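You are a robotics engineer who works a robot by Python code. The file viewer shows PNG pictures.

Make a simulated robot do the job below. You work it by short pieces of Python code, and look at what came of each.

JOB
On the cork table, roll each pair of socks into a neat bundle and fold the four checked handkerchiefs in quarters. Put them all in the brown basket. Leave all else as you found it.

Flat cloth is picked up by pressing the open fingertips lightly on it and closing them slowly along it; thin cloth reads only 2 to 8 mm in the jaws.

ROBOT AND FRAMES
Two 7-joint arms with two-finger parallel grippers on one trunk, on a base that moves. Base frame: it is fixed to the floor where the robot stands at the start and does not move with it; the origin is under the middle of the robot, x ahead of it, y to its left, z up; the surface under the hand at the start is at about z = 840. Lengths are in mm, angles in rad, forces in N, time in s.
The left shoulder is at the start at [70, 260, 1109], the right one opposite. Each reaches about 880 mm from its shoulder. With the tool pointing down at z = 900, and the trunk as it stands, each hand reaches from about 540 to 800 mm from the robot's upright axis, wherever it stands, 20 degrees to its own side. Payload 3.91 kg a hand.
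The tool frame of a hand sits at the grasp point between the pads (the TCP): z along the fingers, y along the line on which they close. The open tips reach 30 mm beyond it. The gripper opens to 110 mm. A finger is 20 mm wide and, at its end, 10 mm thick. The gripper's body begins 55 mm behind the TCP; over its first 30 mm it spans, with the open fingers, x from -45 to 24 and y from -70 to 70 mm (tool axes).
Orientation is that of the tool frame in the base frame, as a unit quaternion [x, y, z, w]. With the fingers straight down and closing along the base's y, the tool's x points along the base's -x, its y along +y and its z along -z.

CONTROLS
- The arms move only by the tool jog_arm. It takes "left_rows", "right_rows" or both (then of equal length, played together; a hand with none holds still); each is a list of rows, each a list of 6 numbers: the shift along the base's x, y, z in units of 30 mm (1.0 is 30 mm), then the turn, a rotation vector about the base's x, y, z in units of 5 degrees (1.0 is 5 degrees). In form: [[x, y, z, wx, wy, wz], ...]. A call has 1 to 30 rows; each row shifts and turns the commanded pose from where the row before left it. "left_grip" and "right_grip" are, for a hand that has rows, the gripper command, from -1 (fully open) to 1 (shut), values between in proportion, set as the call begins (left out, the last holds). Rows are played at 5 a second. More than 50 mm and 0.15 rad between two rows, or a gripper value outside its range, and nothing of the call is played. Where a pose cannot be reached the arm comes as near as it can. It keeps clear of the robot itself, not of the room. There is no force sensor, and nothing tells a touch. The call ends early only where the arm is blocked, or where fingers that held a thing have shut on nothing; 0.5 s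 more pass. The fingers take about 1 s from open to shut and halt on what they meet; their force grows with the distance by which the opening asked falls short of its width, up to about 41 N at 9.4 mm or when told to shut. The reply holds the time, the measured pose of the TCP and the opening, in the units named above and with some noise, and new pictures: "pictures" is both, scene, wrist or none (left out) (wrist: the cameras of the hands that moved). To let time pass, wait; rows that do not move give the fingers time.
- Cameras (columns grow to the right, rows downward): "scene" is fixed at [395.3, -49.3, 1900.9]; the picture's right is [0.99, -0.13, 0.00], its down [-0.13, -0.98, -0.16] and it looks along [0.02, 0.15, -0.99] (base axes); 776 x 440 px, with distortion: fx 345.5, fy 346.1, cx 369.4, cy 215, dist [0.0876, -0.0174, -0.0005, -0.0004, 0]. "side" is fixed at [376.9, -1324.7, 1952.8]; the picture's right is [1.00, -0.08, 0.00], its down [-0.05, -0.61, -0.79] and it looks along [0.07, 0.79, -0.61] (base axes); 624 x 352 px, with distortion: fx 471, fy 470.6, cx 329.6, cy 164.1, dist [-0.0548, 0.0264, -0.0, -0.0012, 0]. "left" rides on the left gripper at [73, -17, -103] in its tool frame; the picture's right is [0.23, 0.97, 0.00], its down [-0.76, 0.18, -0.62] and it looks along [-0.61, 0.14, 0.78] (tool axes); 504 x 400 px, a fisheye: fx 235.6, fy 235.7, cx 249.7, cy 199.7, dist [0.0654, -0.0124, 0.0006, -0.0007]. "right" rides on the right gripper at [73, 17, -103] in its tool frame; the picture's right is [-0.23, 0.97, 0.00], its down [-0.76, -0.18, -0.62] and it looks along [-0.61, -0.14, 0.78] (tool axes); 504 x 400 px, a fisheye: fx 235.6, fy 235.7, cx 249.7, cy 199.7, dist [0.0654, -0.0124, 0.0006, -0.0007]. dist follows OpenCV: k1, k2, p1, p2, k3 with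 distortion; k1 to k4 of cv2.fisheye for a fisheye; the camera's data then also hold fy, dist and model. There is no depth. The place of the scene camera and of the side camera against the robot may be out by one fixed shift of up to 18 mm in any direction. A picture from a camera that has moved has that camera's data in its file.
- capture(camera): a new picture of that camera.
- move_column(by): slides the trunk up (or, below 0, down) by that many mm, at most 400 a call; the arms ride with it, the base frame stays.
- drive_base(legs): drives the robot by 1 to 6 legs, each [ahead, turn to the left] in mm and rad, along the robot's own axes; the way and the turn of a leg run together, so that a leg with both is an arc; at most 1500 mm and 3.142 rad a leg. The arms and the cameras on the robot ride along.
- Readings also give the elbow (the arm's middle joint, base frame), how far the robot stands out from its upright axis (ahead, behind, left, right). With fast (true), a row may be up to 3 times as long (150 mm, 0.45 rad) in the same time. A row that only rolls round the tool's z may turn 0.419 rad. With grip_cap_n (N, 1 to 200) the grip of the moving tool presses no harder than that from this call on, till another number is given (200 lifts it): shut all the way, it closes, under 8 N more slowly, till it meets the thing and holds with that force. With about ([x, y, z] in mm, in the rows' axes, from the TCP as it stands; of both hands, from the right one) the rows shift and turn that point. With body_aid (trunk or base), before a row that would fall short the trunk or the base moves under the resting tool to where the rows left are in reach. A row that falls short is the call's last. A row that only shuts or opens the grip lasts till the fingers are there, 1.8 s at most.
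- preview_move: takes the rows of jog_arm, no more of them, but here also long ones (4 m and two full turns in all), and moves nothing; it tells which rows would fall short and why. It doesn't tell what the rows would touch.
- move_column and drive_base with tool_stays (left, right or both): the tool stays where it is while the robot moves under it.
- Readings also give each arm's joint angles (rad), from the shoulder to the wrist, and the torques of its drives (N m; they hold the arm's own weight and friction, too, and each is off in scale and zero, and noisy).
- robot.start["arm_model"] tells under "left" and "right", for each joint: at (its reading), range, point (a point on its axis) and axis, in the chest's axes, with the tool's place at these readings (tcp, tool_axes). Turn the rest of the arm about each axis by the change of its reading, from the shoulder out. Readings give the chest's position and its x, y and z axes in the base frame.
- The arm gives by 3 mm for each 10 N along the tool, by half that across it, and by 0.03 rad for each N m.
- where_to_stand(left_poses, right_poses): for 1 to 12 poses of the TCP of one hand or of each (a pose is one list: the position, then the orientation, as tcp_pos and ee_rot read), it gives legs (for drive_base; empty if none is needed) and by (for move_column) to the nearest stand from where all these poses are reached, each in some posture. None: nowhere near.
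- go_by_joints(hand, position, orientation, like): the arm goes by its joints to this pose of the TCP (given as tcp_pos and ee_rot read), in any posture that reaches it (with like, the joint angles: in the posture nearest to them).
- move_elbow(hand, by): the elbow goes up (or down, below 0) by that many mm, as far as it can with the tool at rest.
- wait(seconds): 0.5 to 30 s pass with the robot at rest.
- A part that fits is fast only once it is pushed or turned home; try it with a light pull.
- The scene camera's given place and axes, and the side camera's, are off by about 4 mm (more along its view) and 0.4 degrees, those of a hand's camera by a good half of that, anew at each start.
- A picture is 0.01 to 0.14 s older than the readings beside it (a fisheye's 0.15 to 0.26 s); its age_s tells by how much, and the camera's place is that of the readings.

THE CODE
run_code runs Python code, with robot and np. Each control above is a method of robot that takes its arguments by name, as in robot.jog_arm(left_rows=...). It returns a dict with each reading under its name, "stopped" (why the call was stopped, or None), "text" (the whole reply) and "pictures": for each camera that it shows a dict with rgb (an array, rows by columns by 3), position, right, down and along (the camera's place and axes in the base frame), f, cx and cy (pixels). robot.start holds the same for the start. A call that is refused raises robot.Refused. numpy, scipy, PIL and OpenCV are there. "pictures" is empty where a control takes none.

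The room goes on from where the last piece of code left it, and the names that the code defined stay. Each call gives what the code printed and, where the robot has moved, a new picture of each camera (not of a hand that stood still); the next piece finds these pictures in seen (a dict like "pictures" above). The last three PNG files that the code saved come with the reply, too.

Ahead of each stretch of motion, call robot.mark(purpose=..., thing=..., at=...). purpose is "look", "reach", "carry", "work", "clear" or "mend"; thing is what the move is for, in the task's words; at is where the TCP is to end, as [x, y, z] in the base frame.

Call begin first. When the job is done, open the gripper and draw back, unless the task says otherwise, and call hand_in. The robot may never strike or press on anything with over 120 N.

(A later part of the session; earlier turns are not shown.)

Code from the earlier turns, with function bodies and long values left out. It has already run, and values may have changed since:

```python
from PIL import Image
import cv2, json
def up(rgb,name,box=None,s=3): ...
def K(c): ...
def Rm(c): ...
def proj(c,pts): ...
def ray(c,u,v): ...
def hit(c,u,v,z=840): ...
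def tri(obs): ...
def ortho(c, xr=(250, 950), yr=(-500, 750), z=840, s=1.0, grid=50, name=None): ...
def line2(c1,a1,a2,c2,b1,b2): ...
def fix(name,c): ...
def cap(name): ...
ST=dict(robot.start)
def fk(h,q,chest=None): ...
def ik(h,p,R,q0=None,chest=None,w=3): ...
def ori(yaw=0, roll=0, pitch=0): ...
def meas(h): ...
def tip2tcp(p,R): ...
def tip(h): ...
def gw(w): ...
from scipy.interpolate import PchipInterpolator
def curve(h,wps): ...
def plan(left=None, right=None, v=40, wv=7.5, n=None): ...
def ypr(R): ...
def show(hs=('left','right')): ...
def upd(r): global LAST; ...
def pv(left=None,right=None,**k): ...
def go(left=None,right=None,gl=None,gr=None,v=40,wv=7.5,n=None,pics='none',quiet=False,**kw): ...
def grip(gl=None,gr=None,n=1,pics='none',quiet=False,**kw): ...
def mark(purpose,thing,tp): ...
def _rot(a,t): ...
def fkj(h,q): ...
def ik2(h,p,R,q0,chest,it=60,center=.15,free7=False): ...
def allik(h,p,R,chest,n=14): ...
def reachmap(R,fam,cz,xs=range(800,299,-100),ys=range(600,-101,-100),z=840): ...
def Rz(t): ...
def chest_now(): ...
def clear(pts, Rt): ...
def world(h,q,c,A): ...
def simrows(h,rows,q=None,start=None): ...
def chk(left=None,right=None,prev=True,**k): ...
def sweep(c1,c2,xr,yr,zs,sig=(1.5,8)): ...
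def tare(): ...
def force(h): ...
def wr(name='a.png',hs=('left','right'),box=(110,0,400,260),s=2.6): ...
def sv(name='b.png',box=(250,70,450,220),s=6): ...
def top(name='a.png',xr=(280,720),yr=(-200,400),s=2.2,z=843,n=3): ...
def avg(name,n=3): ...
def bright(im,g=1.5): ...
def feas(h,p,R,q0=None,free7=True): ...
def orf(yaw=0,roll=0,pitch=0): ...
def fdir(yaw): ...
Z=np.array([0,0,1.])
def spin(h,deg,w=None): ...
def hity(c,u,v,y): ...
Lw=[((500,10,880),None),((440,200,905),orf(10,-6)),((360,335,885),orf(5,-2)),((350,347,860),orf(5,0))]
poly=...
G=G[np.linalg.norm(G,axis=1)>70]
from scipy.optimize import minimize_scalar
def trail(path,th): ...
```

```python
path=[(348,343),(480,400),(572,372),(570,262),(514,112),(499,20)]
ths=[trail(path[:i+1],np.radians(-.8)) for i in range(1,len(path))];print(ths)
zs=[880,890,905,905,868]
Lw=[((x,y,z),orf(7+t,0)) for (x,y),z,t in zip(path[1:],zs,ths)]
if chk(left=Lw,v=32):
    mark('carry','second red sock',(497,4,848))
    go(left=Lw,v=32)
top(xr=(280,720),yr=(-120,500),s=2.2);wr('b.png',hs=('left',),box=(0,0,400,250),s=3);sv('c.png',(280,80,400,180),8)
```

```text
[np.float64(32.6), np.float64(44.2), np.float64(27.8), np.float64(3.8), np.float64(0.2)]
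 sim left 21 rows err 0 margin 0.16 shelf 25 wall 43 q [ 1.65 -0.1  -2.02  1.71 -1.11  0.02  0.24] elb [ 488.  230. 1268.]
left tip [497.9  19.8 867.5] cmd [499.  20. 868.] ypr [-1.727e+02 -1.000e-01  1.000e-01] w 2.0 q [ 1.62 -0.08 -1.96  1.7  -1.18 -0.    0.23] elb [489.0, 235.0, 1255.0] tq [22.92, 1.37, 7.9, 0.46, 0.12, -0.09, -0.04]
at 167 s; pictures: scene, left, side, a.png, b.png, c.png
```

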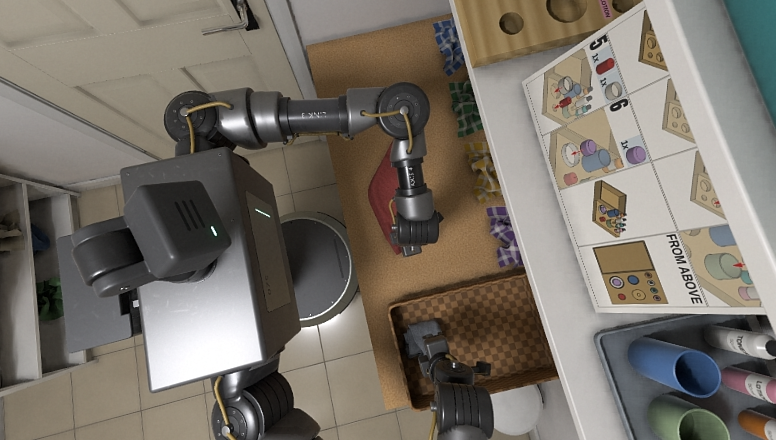

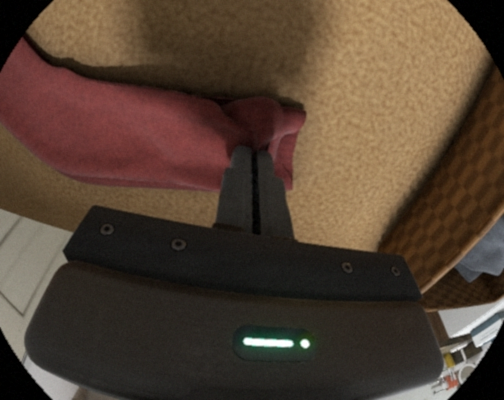

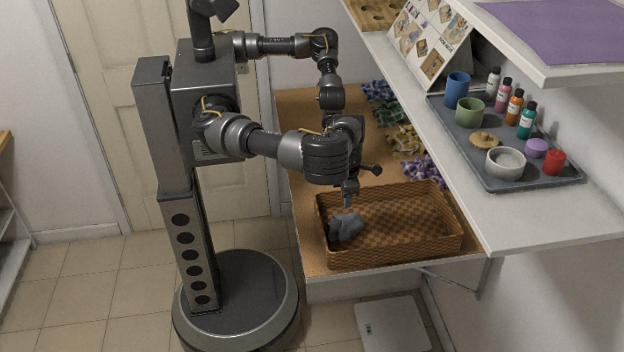

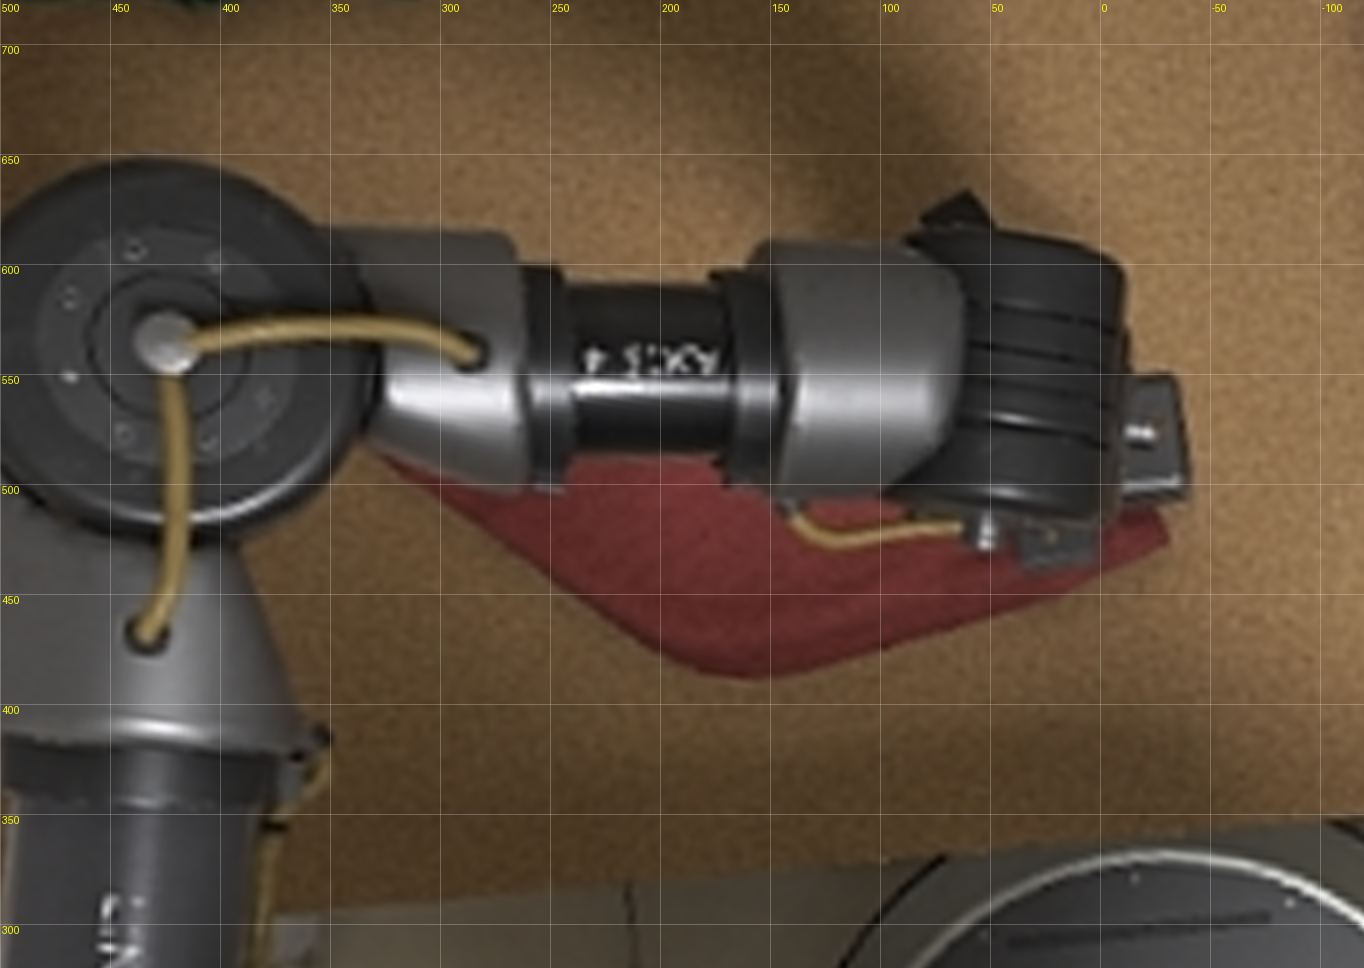

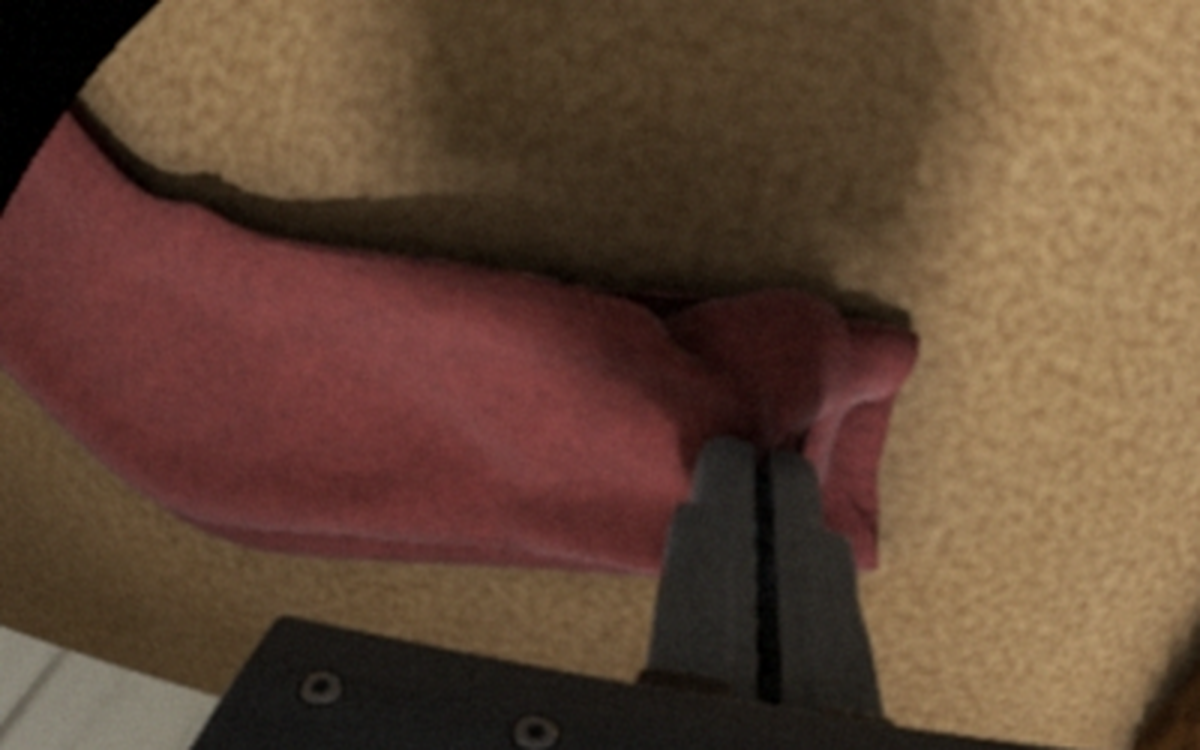

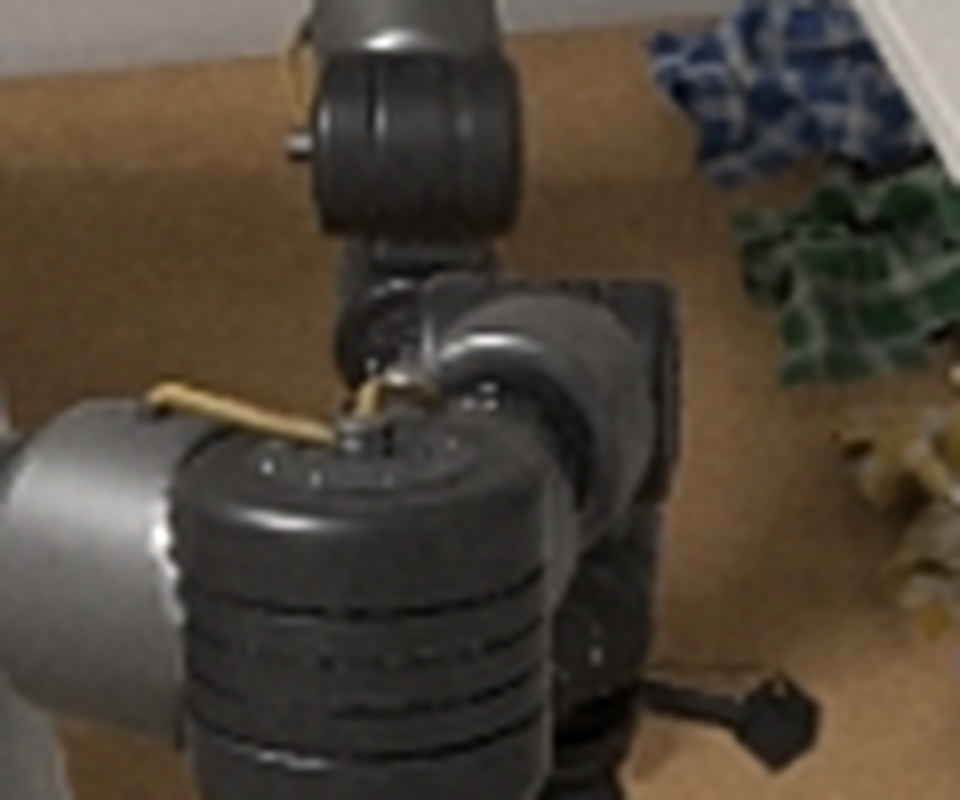

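```python
go(left=[((498,13,856),orf(8,0))],n=1,quiet=True)
mark('clear','red socks',(498,13,885))
grip(gl=28,quiet=True)
Lw=[((498,15,888),None),((520,190,905),orf(-15,-4)),((575,332,880),orf(-35,-5))]
if chk(left=Lw):
    mark('reach','red socks',(576,333,843))
    go(left=Lw,gl=50)
top(xr=(280,720),yr=(-120,500),s=2.2)
cl=avg('left',3);Image.fromarray(bright(ortho(cl,(460,660),(200,420),848,4.5,grid=20),1.4)).save('b.png')
```

```text
sim left 11 rows err 0 margin 0.28 shelf 34 wall 153 q [ 1.76  0.57 -2.22  1.61 -0.99  0.22 -1.25] elb [ 419.  472. 1292.]
left tip [573.8 332.3 879.6] cmd [575. 332. 880.] ypr [145.1   5.   -0. ] w 50.0 q [ 1.75  0.57 -2.21  1.61 -1.    0.22 -1.26] elb [418.0, 474.0, 1291.0] tq [23.03, -1.15, 6.77, -0.91, 0.15, -0.13, -0.01]
at 171 s; pictures: scene, left, side, a.png, b.png
```

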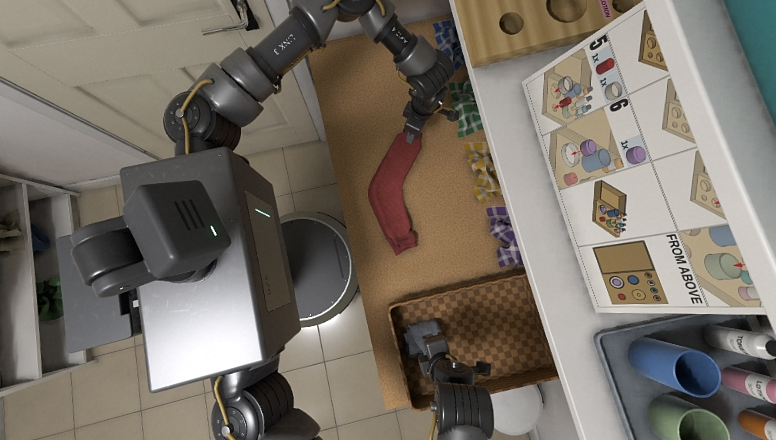

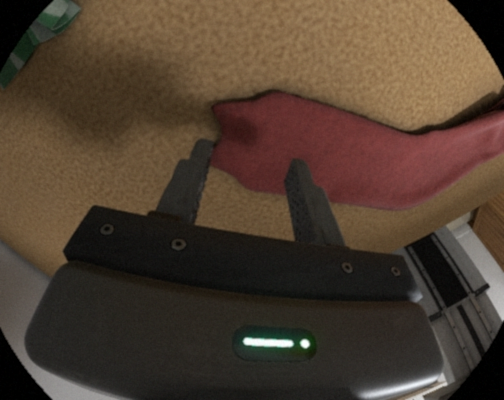

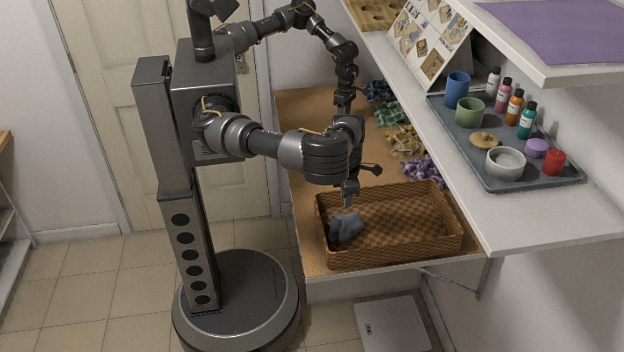

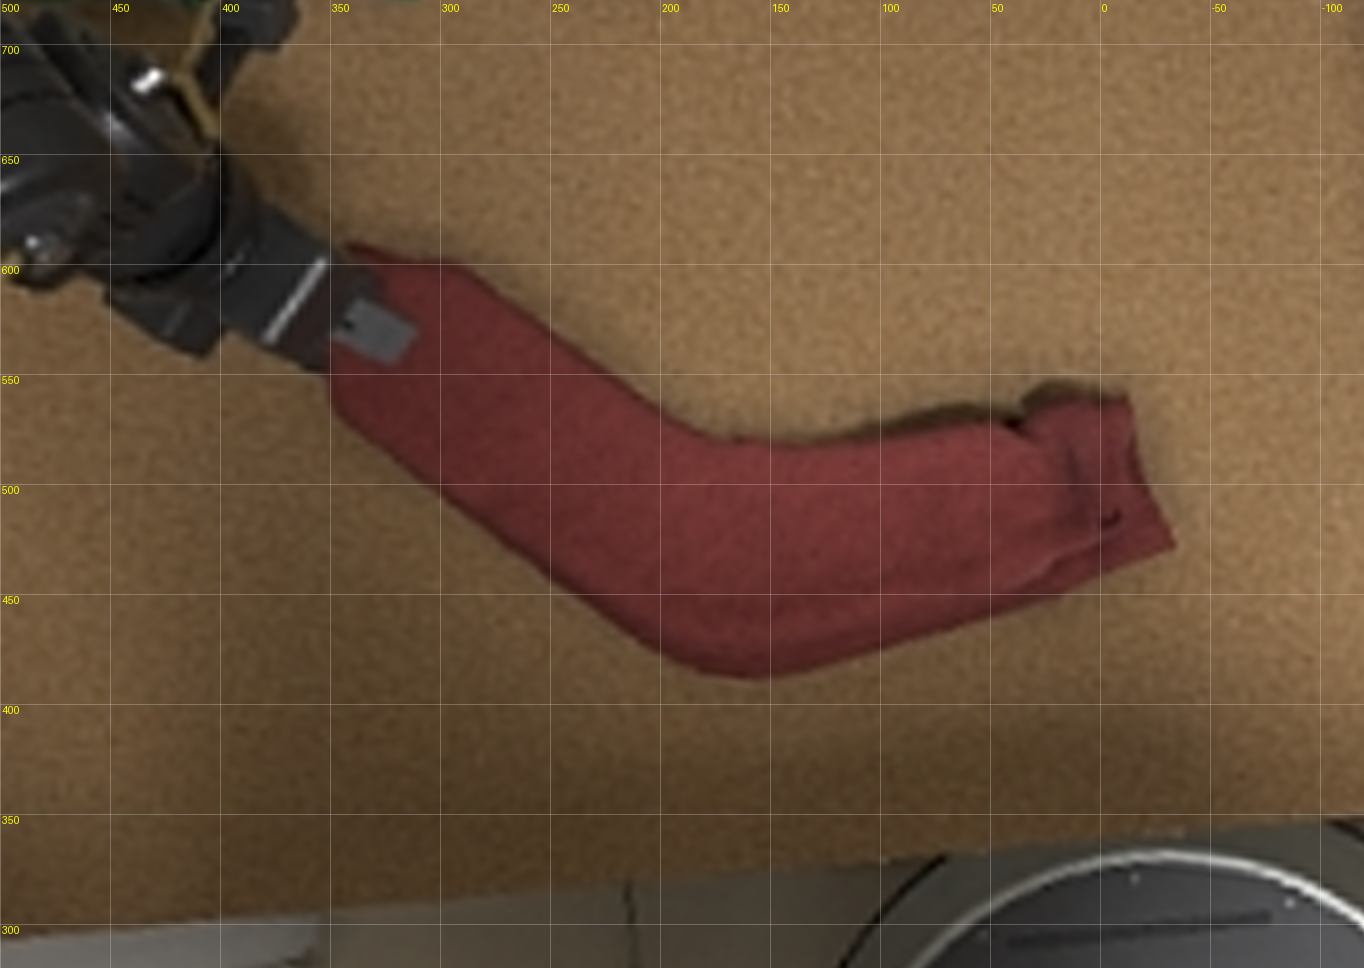

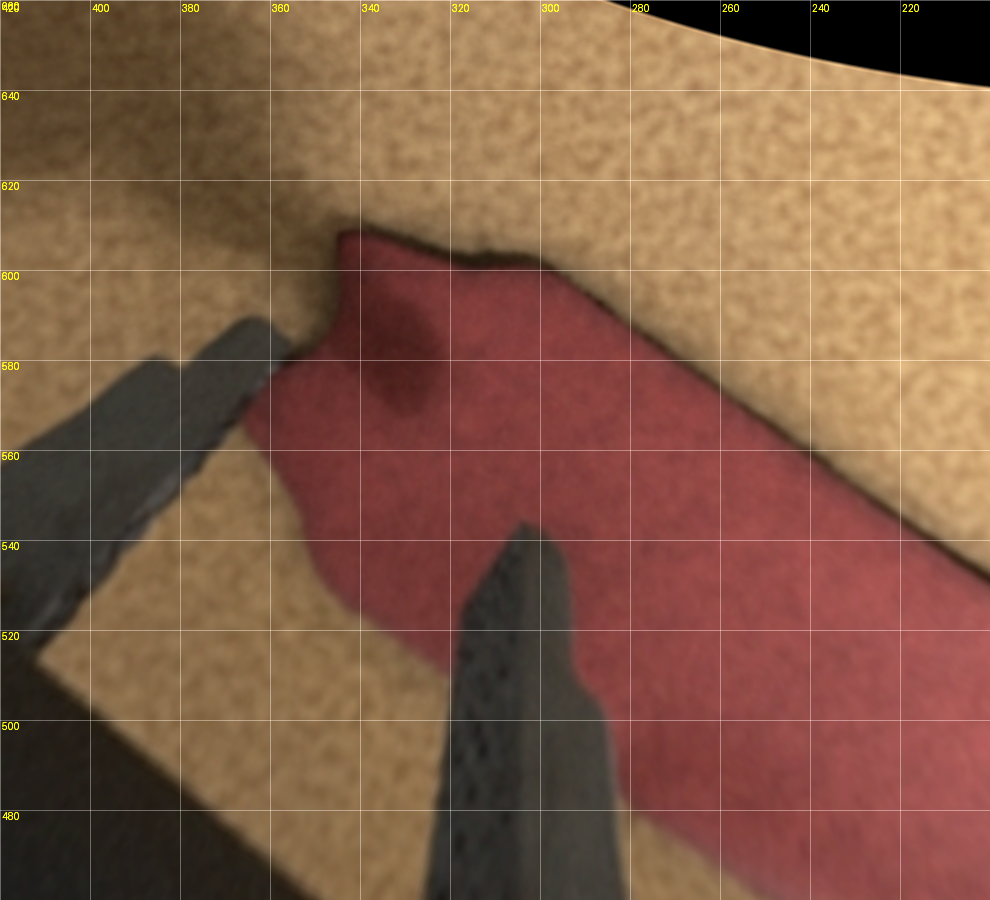

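```python
yw=-35;f=fdir(yw);p0=np.array([574,332,0.])
go(left=[(p0+Z*858,orf(yw,-5)),(p0+Z*840.5,None)],gl=54,v=18,quiet=True)
grip(gl=0,grip_cap_n=15)
wr('a.png',hs=('left',),box=(130,20,420,240),s=3.3)
Lw=[(p0+f*0+Z*860,orf(yw,0,2)),(p0+f*12+Z*880,orf(yw,12,5)),(p0+f*36+Z*881,orf(yw,24,8)),(p0+f*58+Z*867,orf(yw,33,8))]
if ST['left_gripper_width']>3.5 and chk(left=Lw,v=15):
    mark('work','red socks',Lw[-1][0])
    go(left=Lw,v=15)
    wr('b.png',hs=('left',),box=(130,20,420,240),s=3.3)
```

```text
left tip [572.6 330.4 842.6] cmd [574.  332.  840.5] ypr [144.9   5.1  -0.3] w 4.6 q [ 1.67  0.56 -2.21  1.56 -0.95  0.17 -1.28] elb [423.0, 470.0, 1264.0] tq [21.32, 1.16, 5.06, -0.95, -0.26, -0.7, 0.01]
 sim left 8 rows err 0 margin 0.11 shelf 57 wall 149 q [ 1.69  0.18 -2.33  2.07 -1.35 -0.6  -0.35] elb [ 479.  340. 1272.]
left tip [539.7 283.8 866.9] cmd [540.7 284.5 867. ] ypr [145.2 -32.8  -8.1] w 4.8 q [ 1.7   0.17 -2.35  2.08 -1.34 -0.6  -0.34] elb [480.0, 337.0, 1275.1] tq [22.4, 1.32, 5.35, 0.65, -0.82, -0.45, -0.01]
at 179 s; pictures: scene, left, side, a.png, b.png
```

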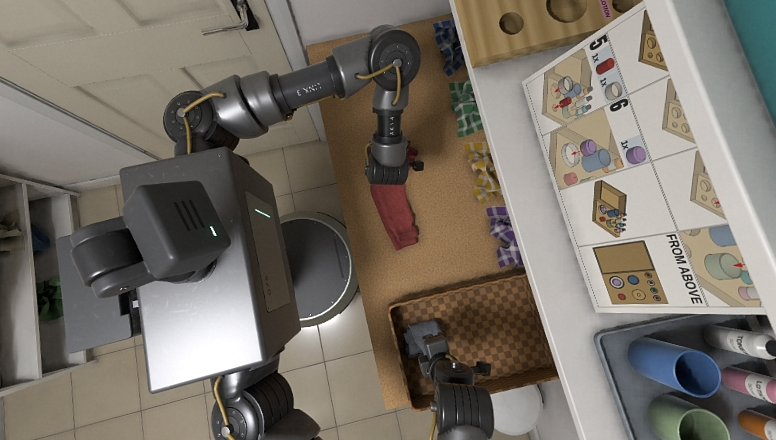

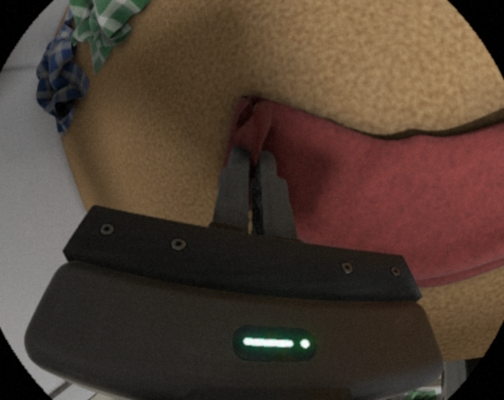

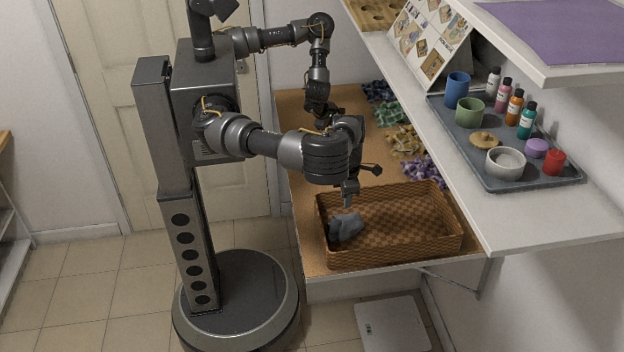

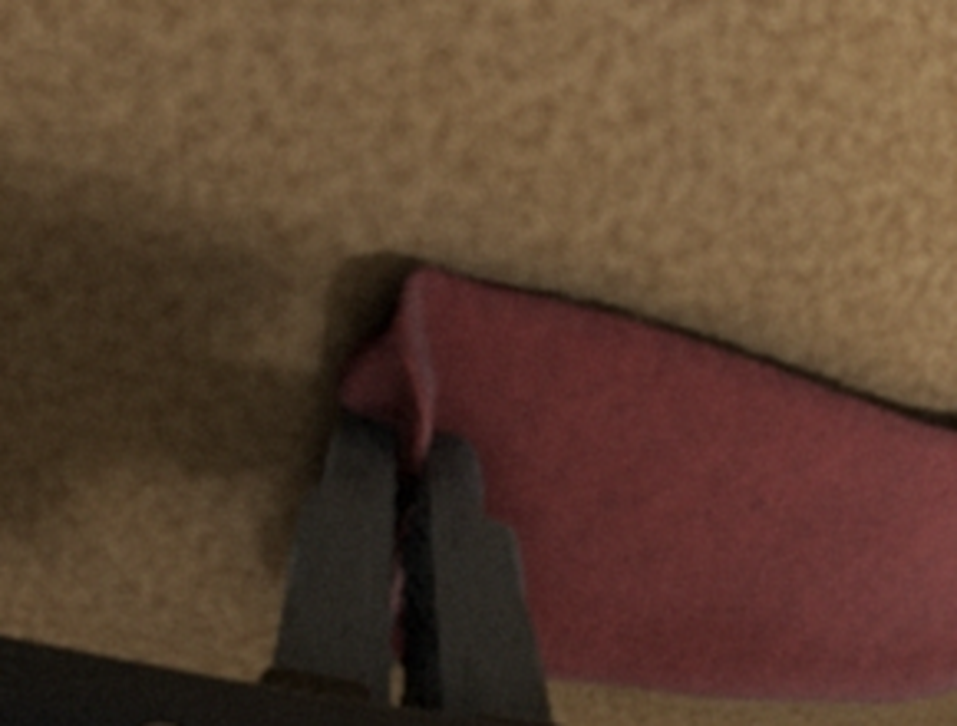

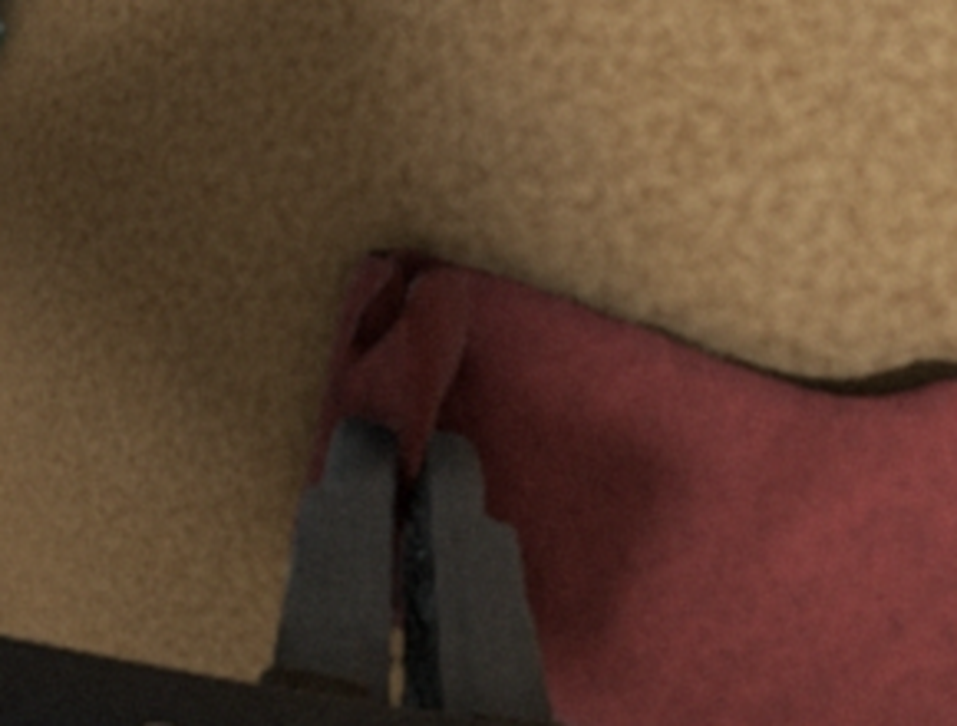

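```python
go(left=[(p0+f*70+Z*866,None)],v=12,quiet=True)
grip(gl=16,quiet=True)
Lw=[(p0+f*92+Z*868,None),(p0+f*100+Z*884,orf(yw,26,6)),(p0+f*80+Z*895,orf(yw,5,0)),(p0+f*56+Z*890,orf(yw,-9,0))]
if chk(left=Lw,v=25):
    mark('reach','red socks',Lw[-1][0])
    go(left=Lw[:1],v=15,quiet=True);go(left=Lw[1:],gl=44)
cl=avg('left',4);up(bright(cl['rgb'],1.5),'a.png',(130,20,430,250),3.5)
Image.fromarray(bright(ortho(cl,(400,640),(140,400),852,4,grid=20),1.5)).save('b.png')
```

```text
sim left 8 rows err 0 margin 0.14 shelf 43 wall 155 q [ 1.77  0.56 -2.19  1.75 -0.97  0.22 -1.12] elb [ 420.  469. 1300.]
left tip [540.8 286.3 889.8] cmd [541.9 286.1 890. ] ypr [ 1.451e+02  9.100e+00 -1.000e-01] w 43.7 q [ 1.75  0.58 -2.14  1.75 -1.01  0.21 -1.13] elb [418.0, 474.0, 1292.0] tq [23.77, -0.15, 7.75, 0.17, 0.29, -0.02, 0.01]
at 183 s; pictures: scene, left, side, a.png, b.png
```

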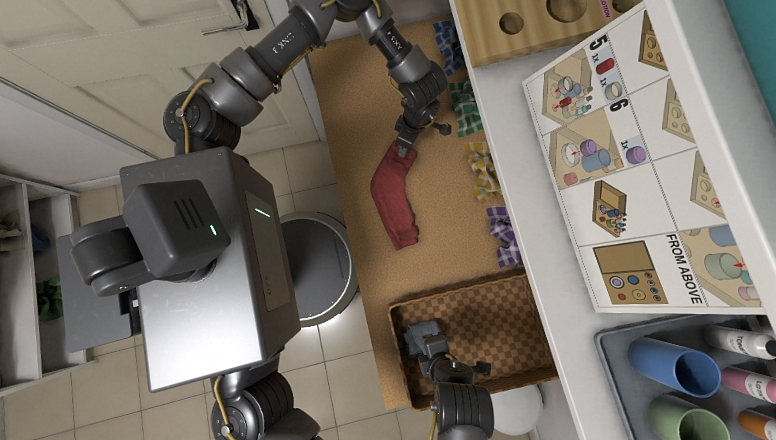

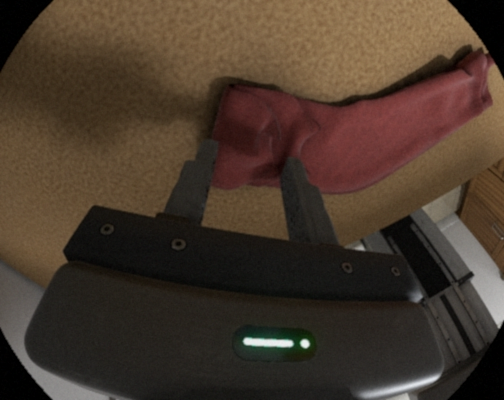

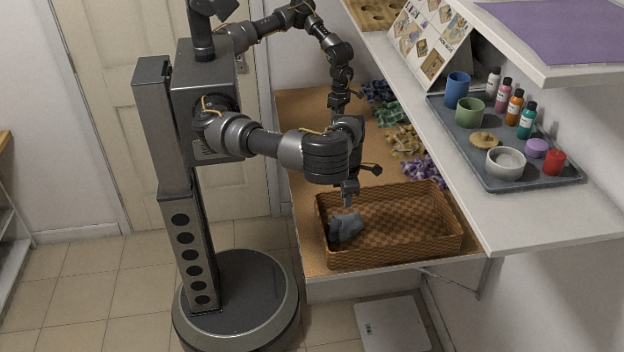

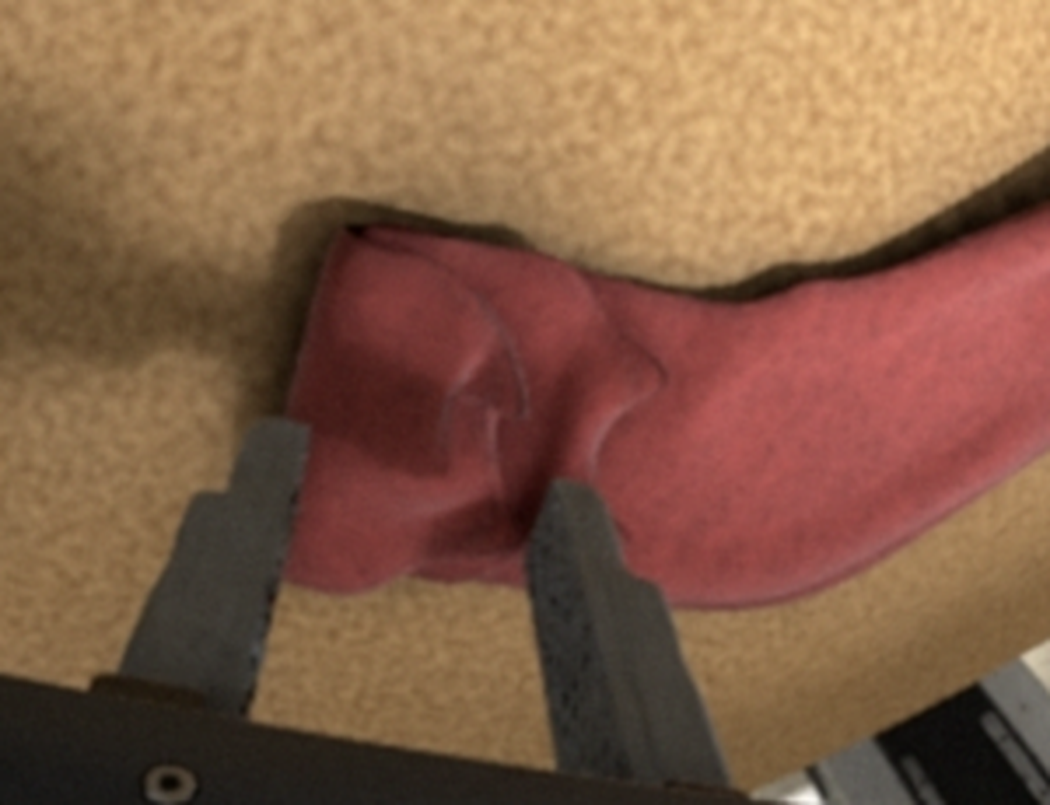

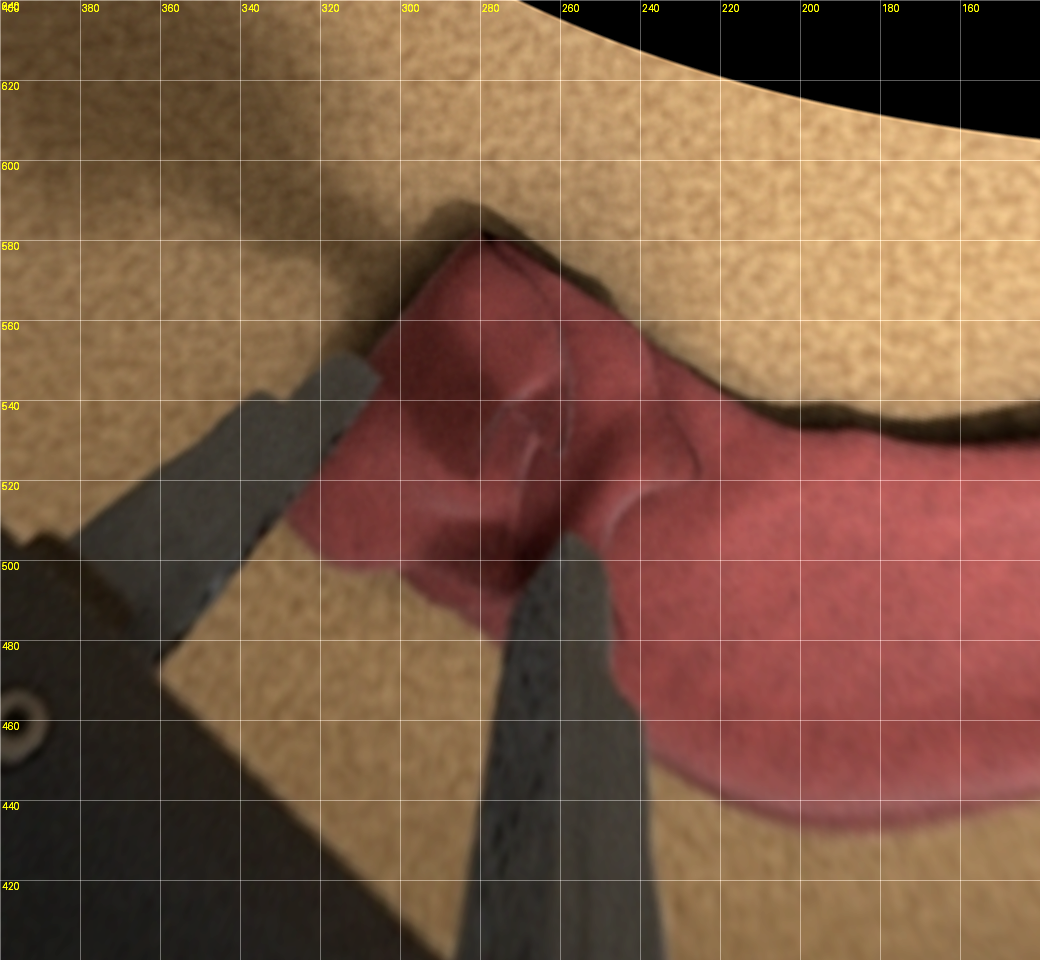

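```python
yw=-35;f=fdir(yw);p0=np.array([547,307,0.])+f*12
go(left=[(p0+Z*864,orf(yw,-9)),(p0+Z*841.5,None)],gl=42,v=20,quiet=True)
grip(gl=0,grip_cap_n=15)
wr('a.png',hs=('left',),box=(130,20,420,240),s=3.3)
Lw=[(p0+f*1+Z*866,orf(yw,0,2)),(p0+f*14+Z*883,orf(yw,12,4)),(p0+f*36+Z*884,orf(yw,24,5)),(p0+f*58+Z*872,orf(yw,32,5))]
if ST['left_gripper_width']>5 and chk(left=Lw,v=15):
    mark('work','red socks',Lw[-1][0])
    go(left=Lw,v=15)
    wr('b.png',hs=('left',),box=(130,20,420,240),s=3.3)
```

```text
left tip [538.3 294.5 844.8] cmd [540.1 297.2 841.5] ypr [ 1.449e+02  9.500e+00 -1.000e-01] w 6.4 q [ 1.65  0.58 -2.16  1.68 -0.96  0.16 -1.2 ] elb [420.0, 475.0, 1260.0] tq [18.93, 0.71, 4.4, -0.72, -0.53, -1.18, 0.08]
 sim left 8 rows err 0 margin 0.07 shelf 68 wall 151 q [ 1.7   0.03 -2.34  2.14 -1.39 -0.48 -0.15] elb [ 486.  284. 1280.]
left tip [505.9 249.  871.6] cmd [506.8 249.7 872. ] ypr [145.2 -31.8  -5.2] w 6.2 q [ 1.75 -0.01 -2.39  2.16 -1.32 -0.47 -0.13] elb [487.0, 271.0, 1291.0] tq [20.17, 1.55, 4.52, 0.95, -1.06, -0.23, 0.02]
at 191 s; pictures: scene, left, side, a.png, b.png
```

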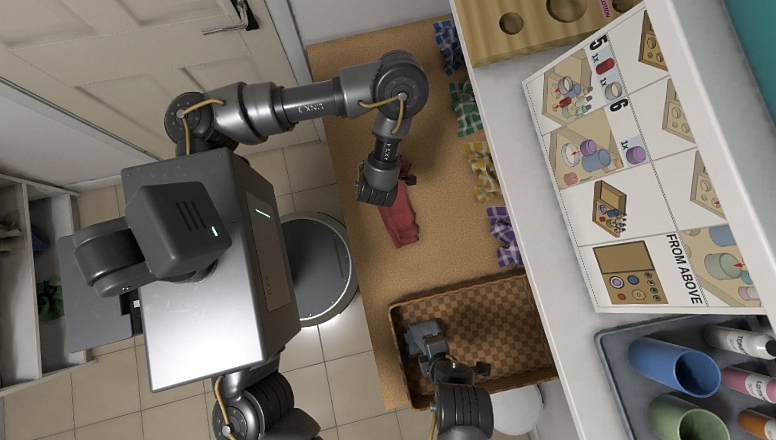

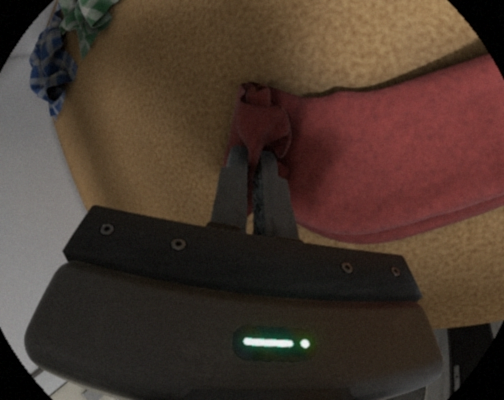

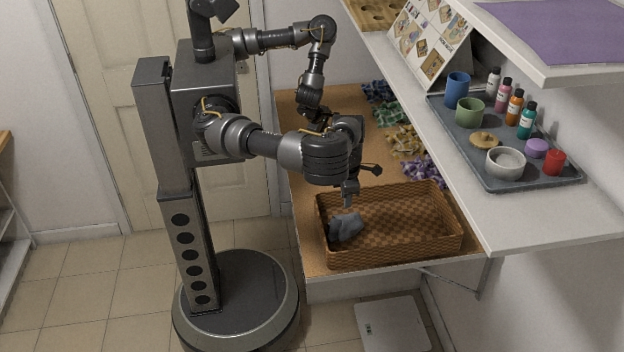

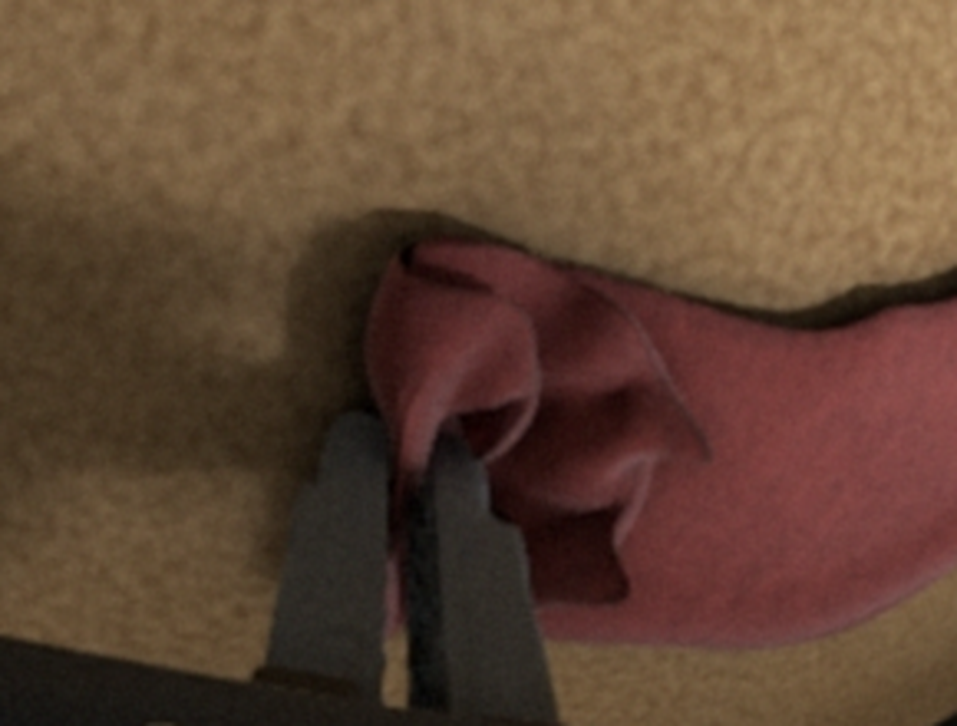

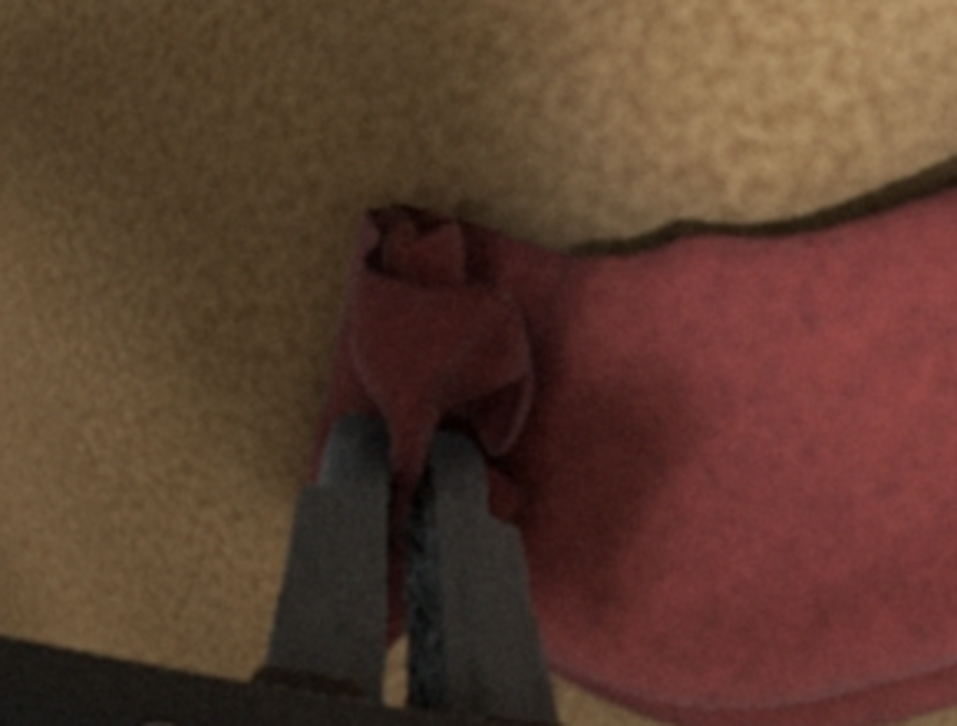

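```python
go(left=[(p0+f*67+Z*870,orf(yw,30,5))],v=12,quiet=True)
grip(gl=19,quiet=True)
Lw=[(p0+f*86+Z*875,orf(yw,26,4)),(p0+f*94+Z*893,orf(yw,18,2)),(p0+f*74+Z*906,orf(yw,2,0)),(p0+f*52+Z*902,orf(yw,-13,0))]
if chk(left=Lw,v=25):
    mark('reach','red socks',Lw[-1][0])
    go(left=Lw[:1],v=15,quiet=True);go(left=Lw[1:],gl=46)
cl=avg('left',4);up(bright(cl['rgb'],1.5),'a.png',(130,20,430,250),3.5)
Image.fromarray(bright(ortho(cl,(400,640),(80,360),856,4,grid=20),1.5)).save('b.png')
top('c.png',xr=(380,640),yr=(-60,360),s=3,z=850);
```

```text
sim left 8 rows err 0 margin 0.18 shelf 57 wall 152 q [ 1.8   0.57 -2.17  1.88 -0.94  0.24 -1.01] elb [ 416.  472. 1305.]
left tip [509.7 255.1 901.7] cmd [510.3 254.6 902. ] ypr [ 1.447e+02  1.290e+01 -1.000e-01] w 46.2 q [ 1.8   0.56 -2.19  1.88 -0.92  0.24 -1.01] elb [417.0, 471.0, 1309.0] tq [21.97, -0.51, 6.97, -0.21, 0.39, 0.13, -0.09]
at 195 s; pictures: scene, left, side, a.png, b.png, c.png
```

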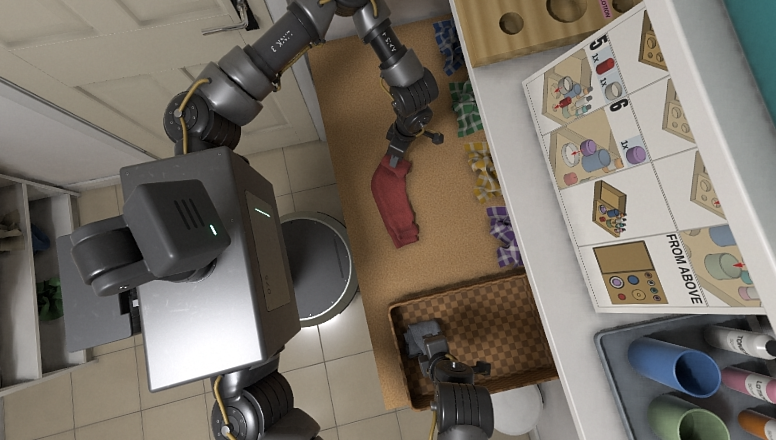

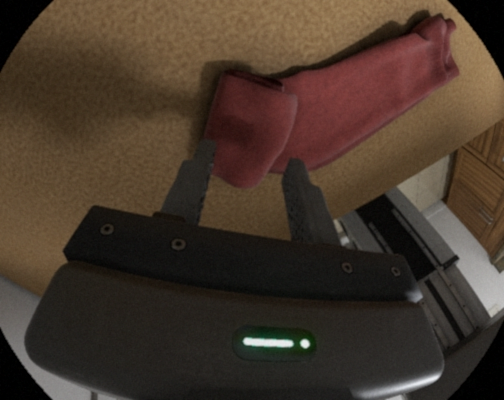

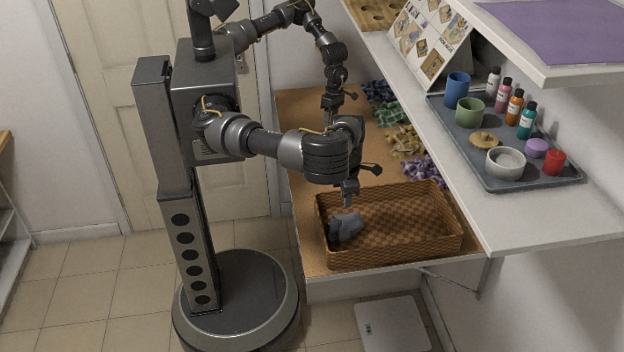

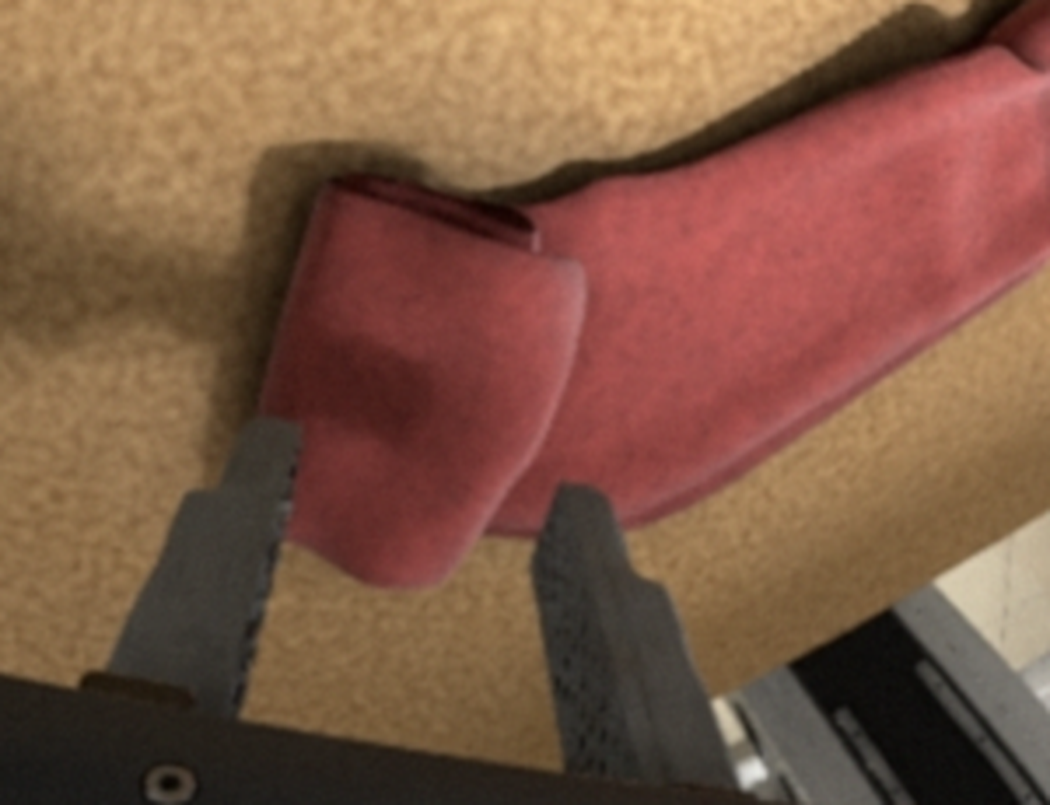

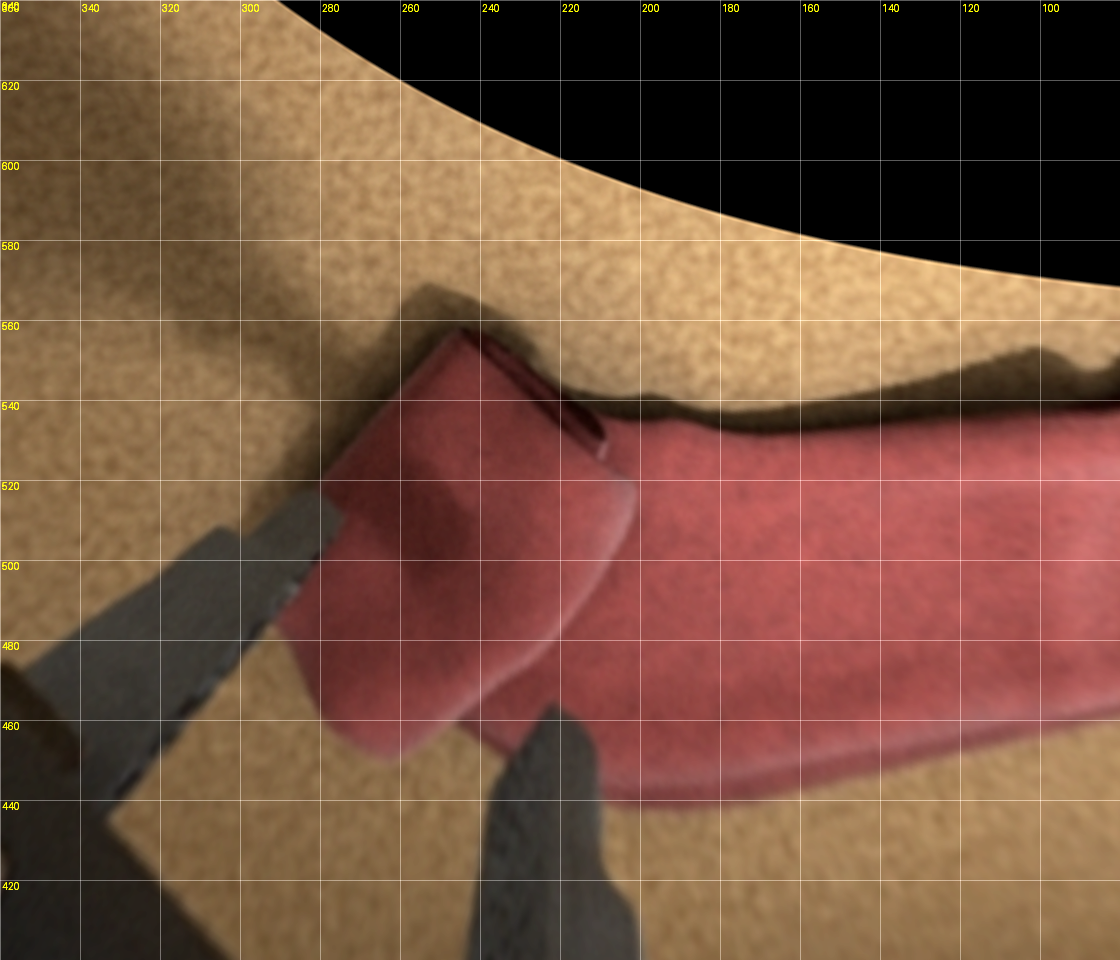

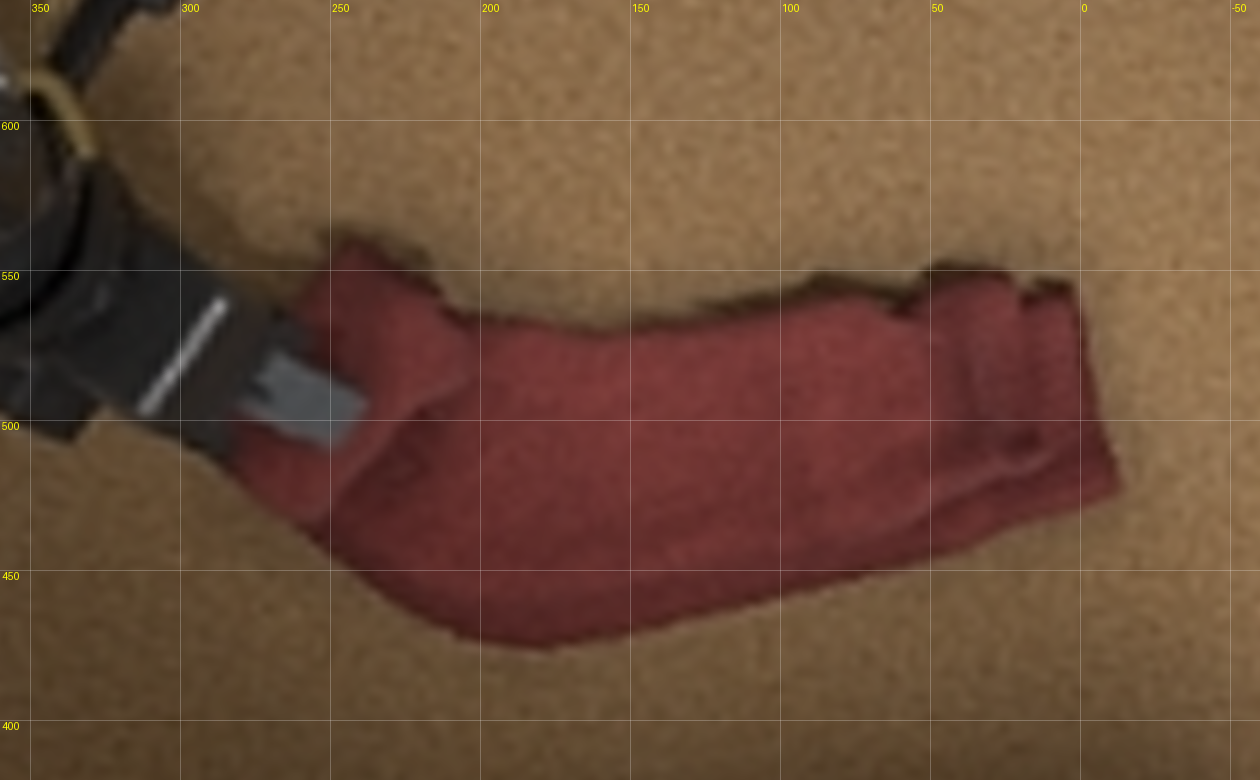

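```python
yw=-35;f=fdir(yw);p0=np.array([522,268,0.])+f*12
go(left=[(p0+Z*872,orf(yw,-14)),(p0+Z*844.5,None)],gl=42,v=20,quiet=True)
grip(gl=0,grip_cap_n=15)
wr('a.png',hs=('left',),box=(130,20,420,240),s=3.3)
Lw=[((513,256,868),orf(-32,-5)),((504,242,886),orf(-26,8)),((494,216,889),orf(-17,18)),((488,186,876),orf(-8,24))]
if ST['left_gripper_width']>6 and chk(left=Lw,v=15):
    mark('work','red socks',Lw[-1][0])
    go(left=Lw,v=15)
    wr('b.png',hs=('left',),box=(130,20,420,240),s=3.3)
```

```text
left tip [513.3 256.3 847.5] cmd [515.1 258.2 844.5] ypr [ 1.449e+02  1.420e+01 -1.000e-01] w 12.0 q [ 1.65  0.56 -2.16  1.76 -0.91  0.19 -1.11] elb [423.0, 470.0, 1259.0] tq [19.67, 1.46, 4.79, -0.39, -0.35, -0.95, 0.06]
 sim left 9 rows err 0 margin 0.14 shelf 70 wall 159 q [ 1.73 -0.05 -2.21  1.9  -1.32 -0.01  0.08] elb [ 486.  250. 1292.]
left tip [486.8 186.1 875.9] cmd [488. 186. 876.] ypr [ 1.72e+02 -2.42e+01 -1.00e-01] w 9.7 q [ 1.77 -0.08 -2.25  1.92 -1.27  0.01  0.1 ] elb [485.0, 241.0, 1301.0] tq [20.88, 2.22, 5.3, 0.21, -0.87, -0.21, -0.02]
at 203 s; pictures: scene, left, side, a.png, b.png
```

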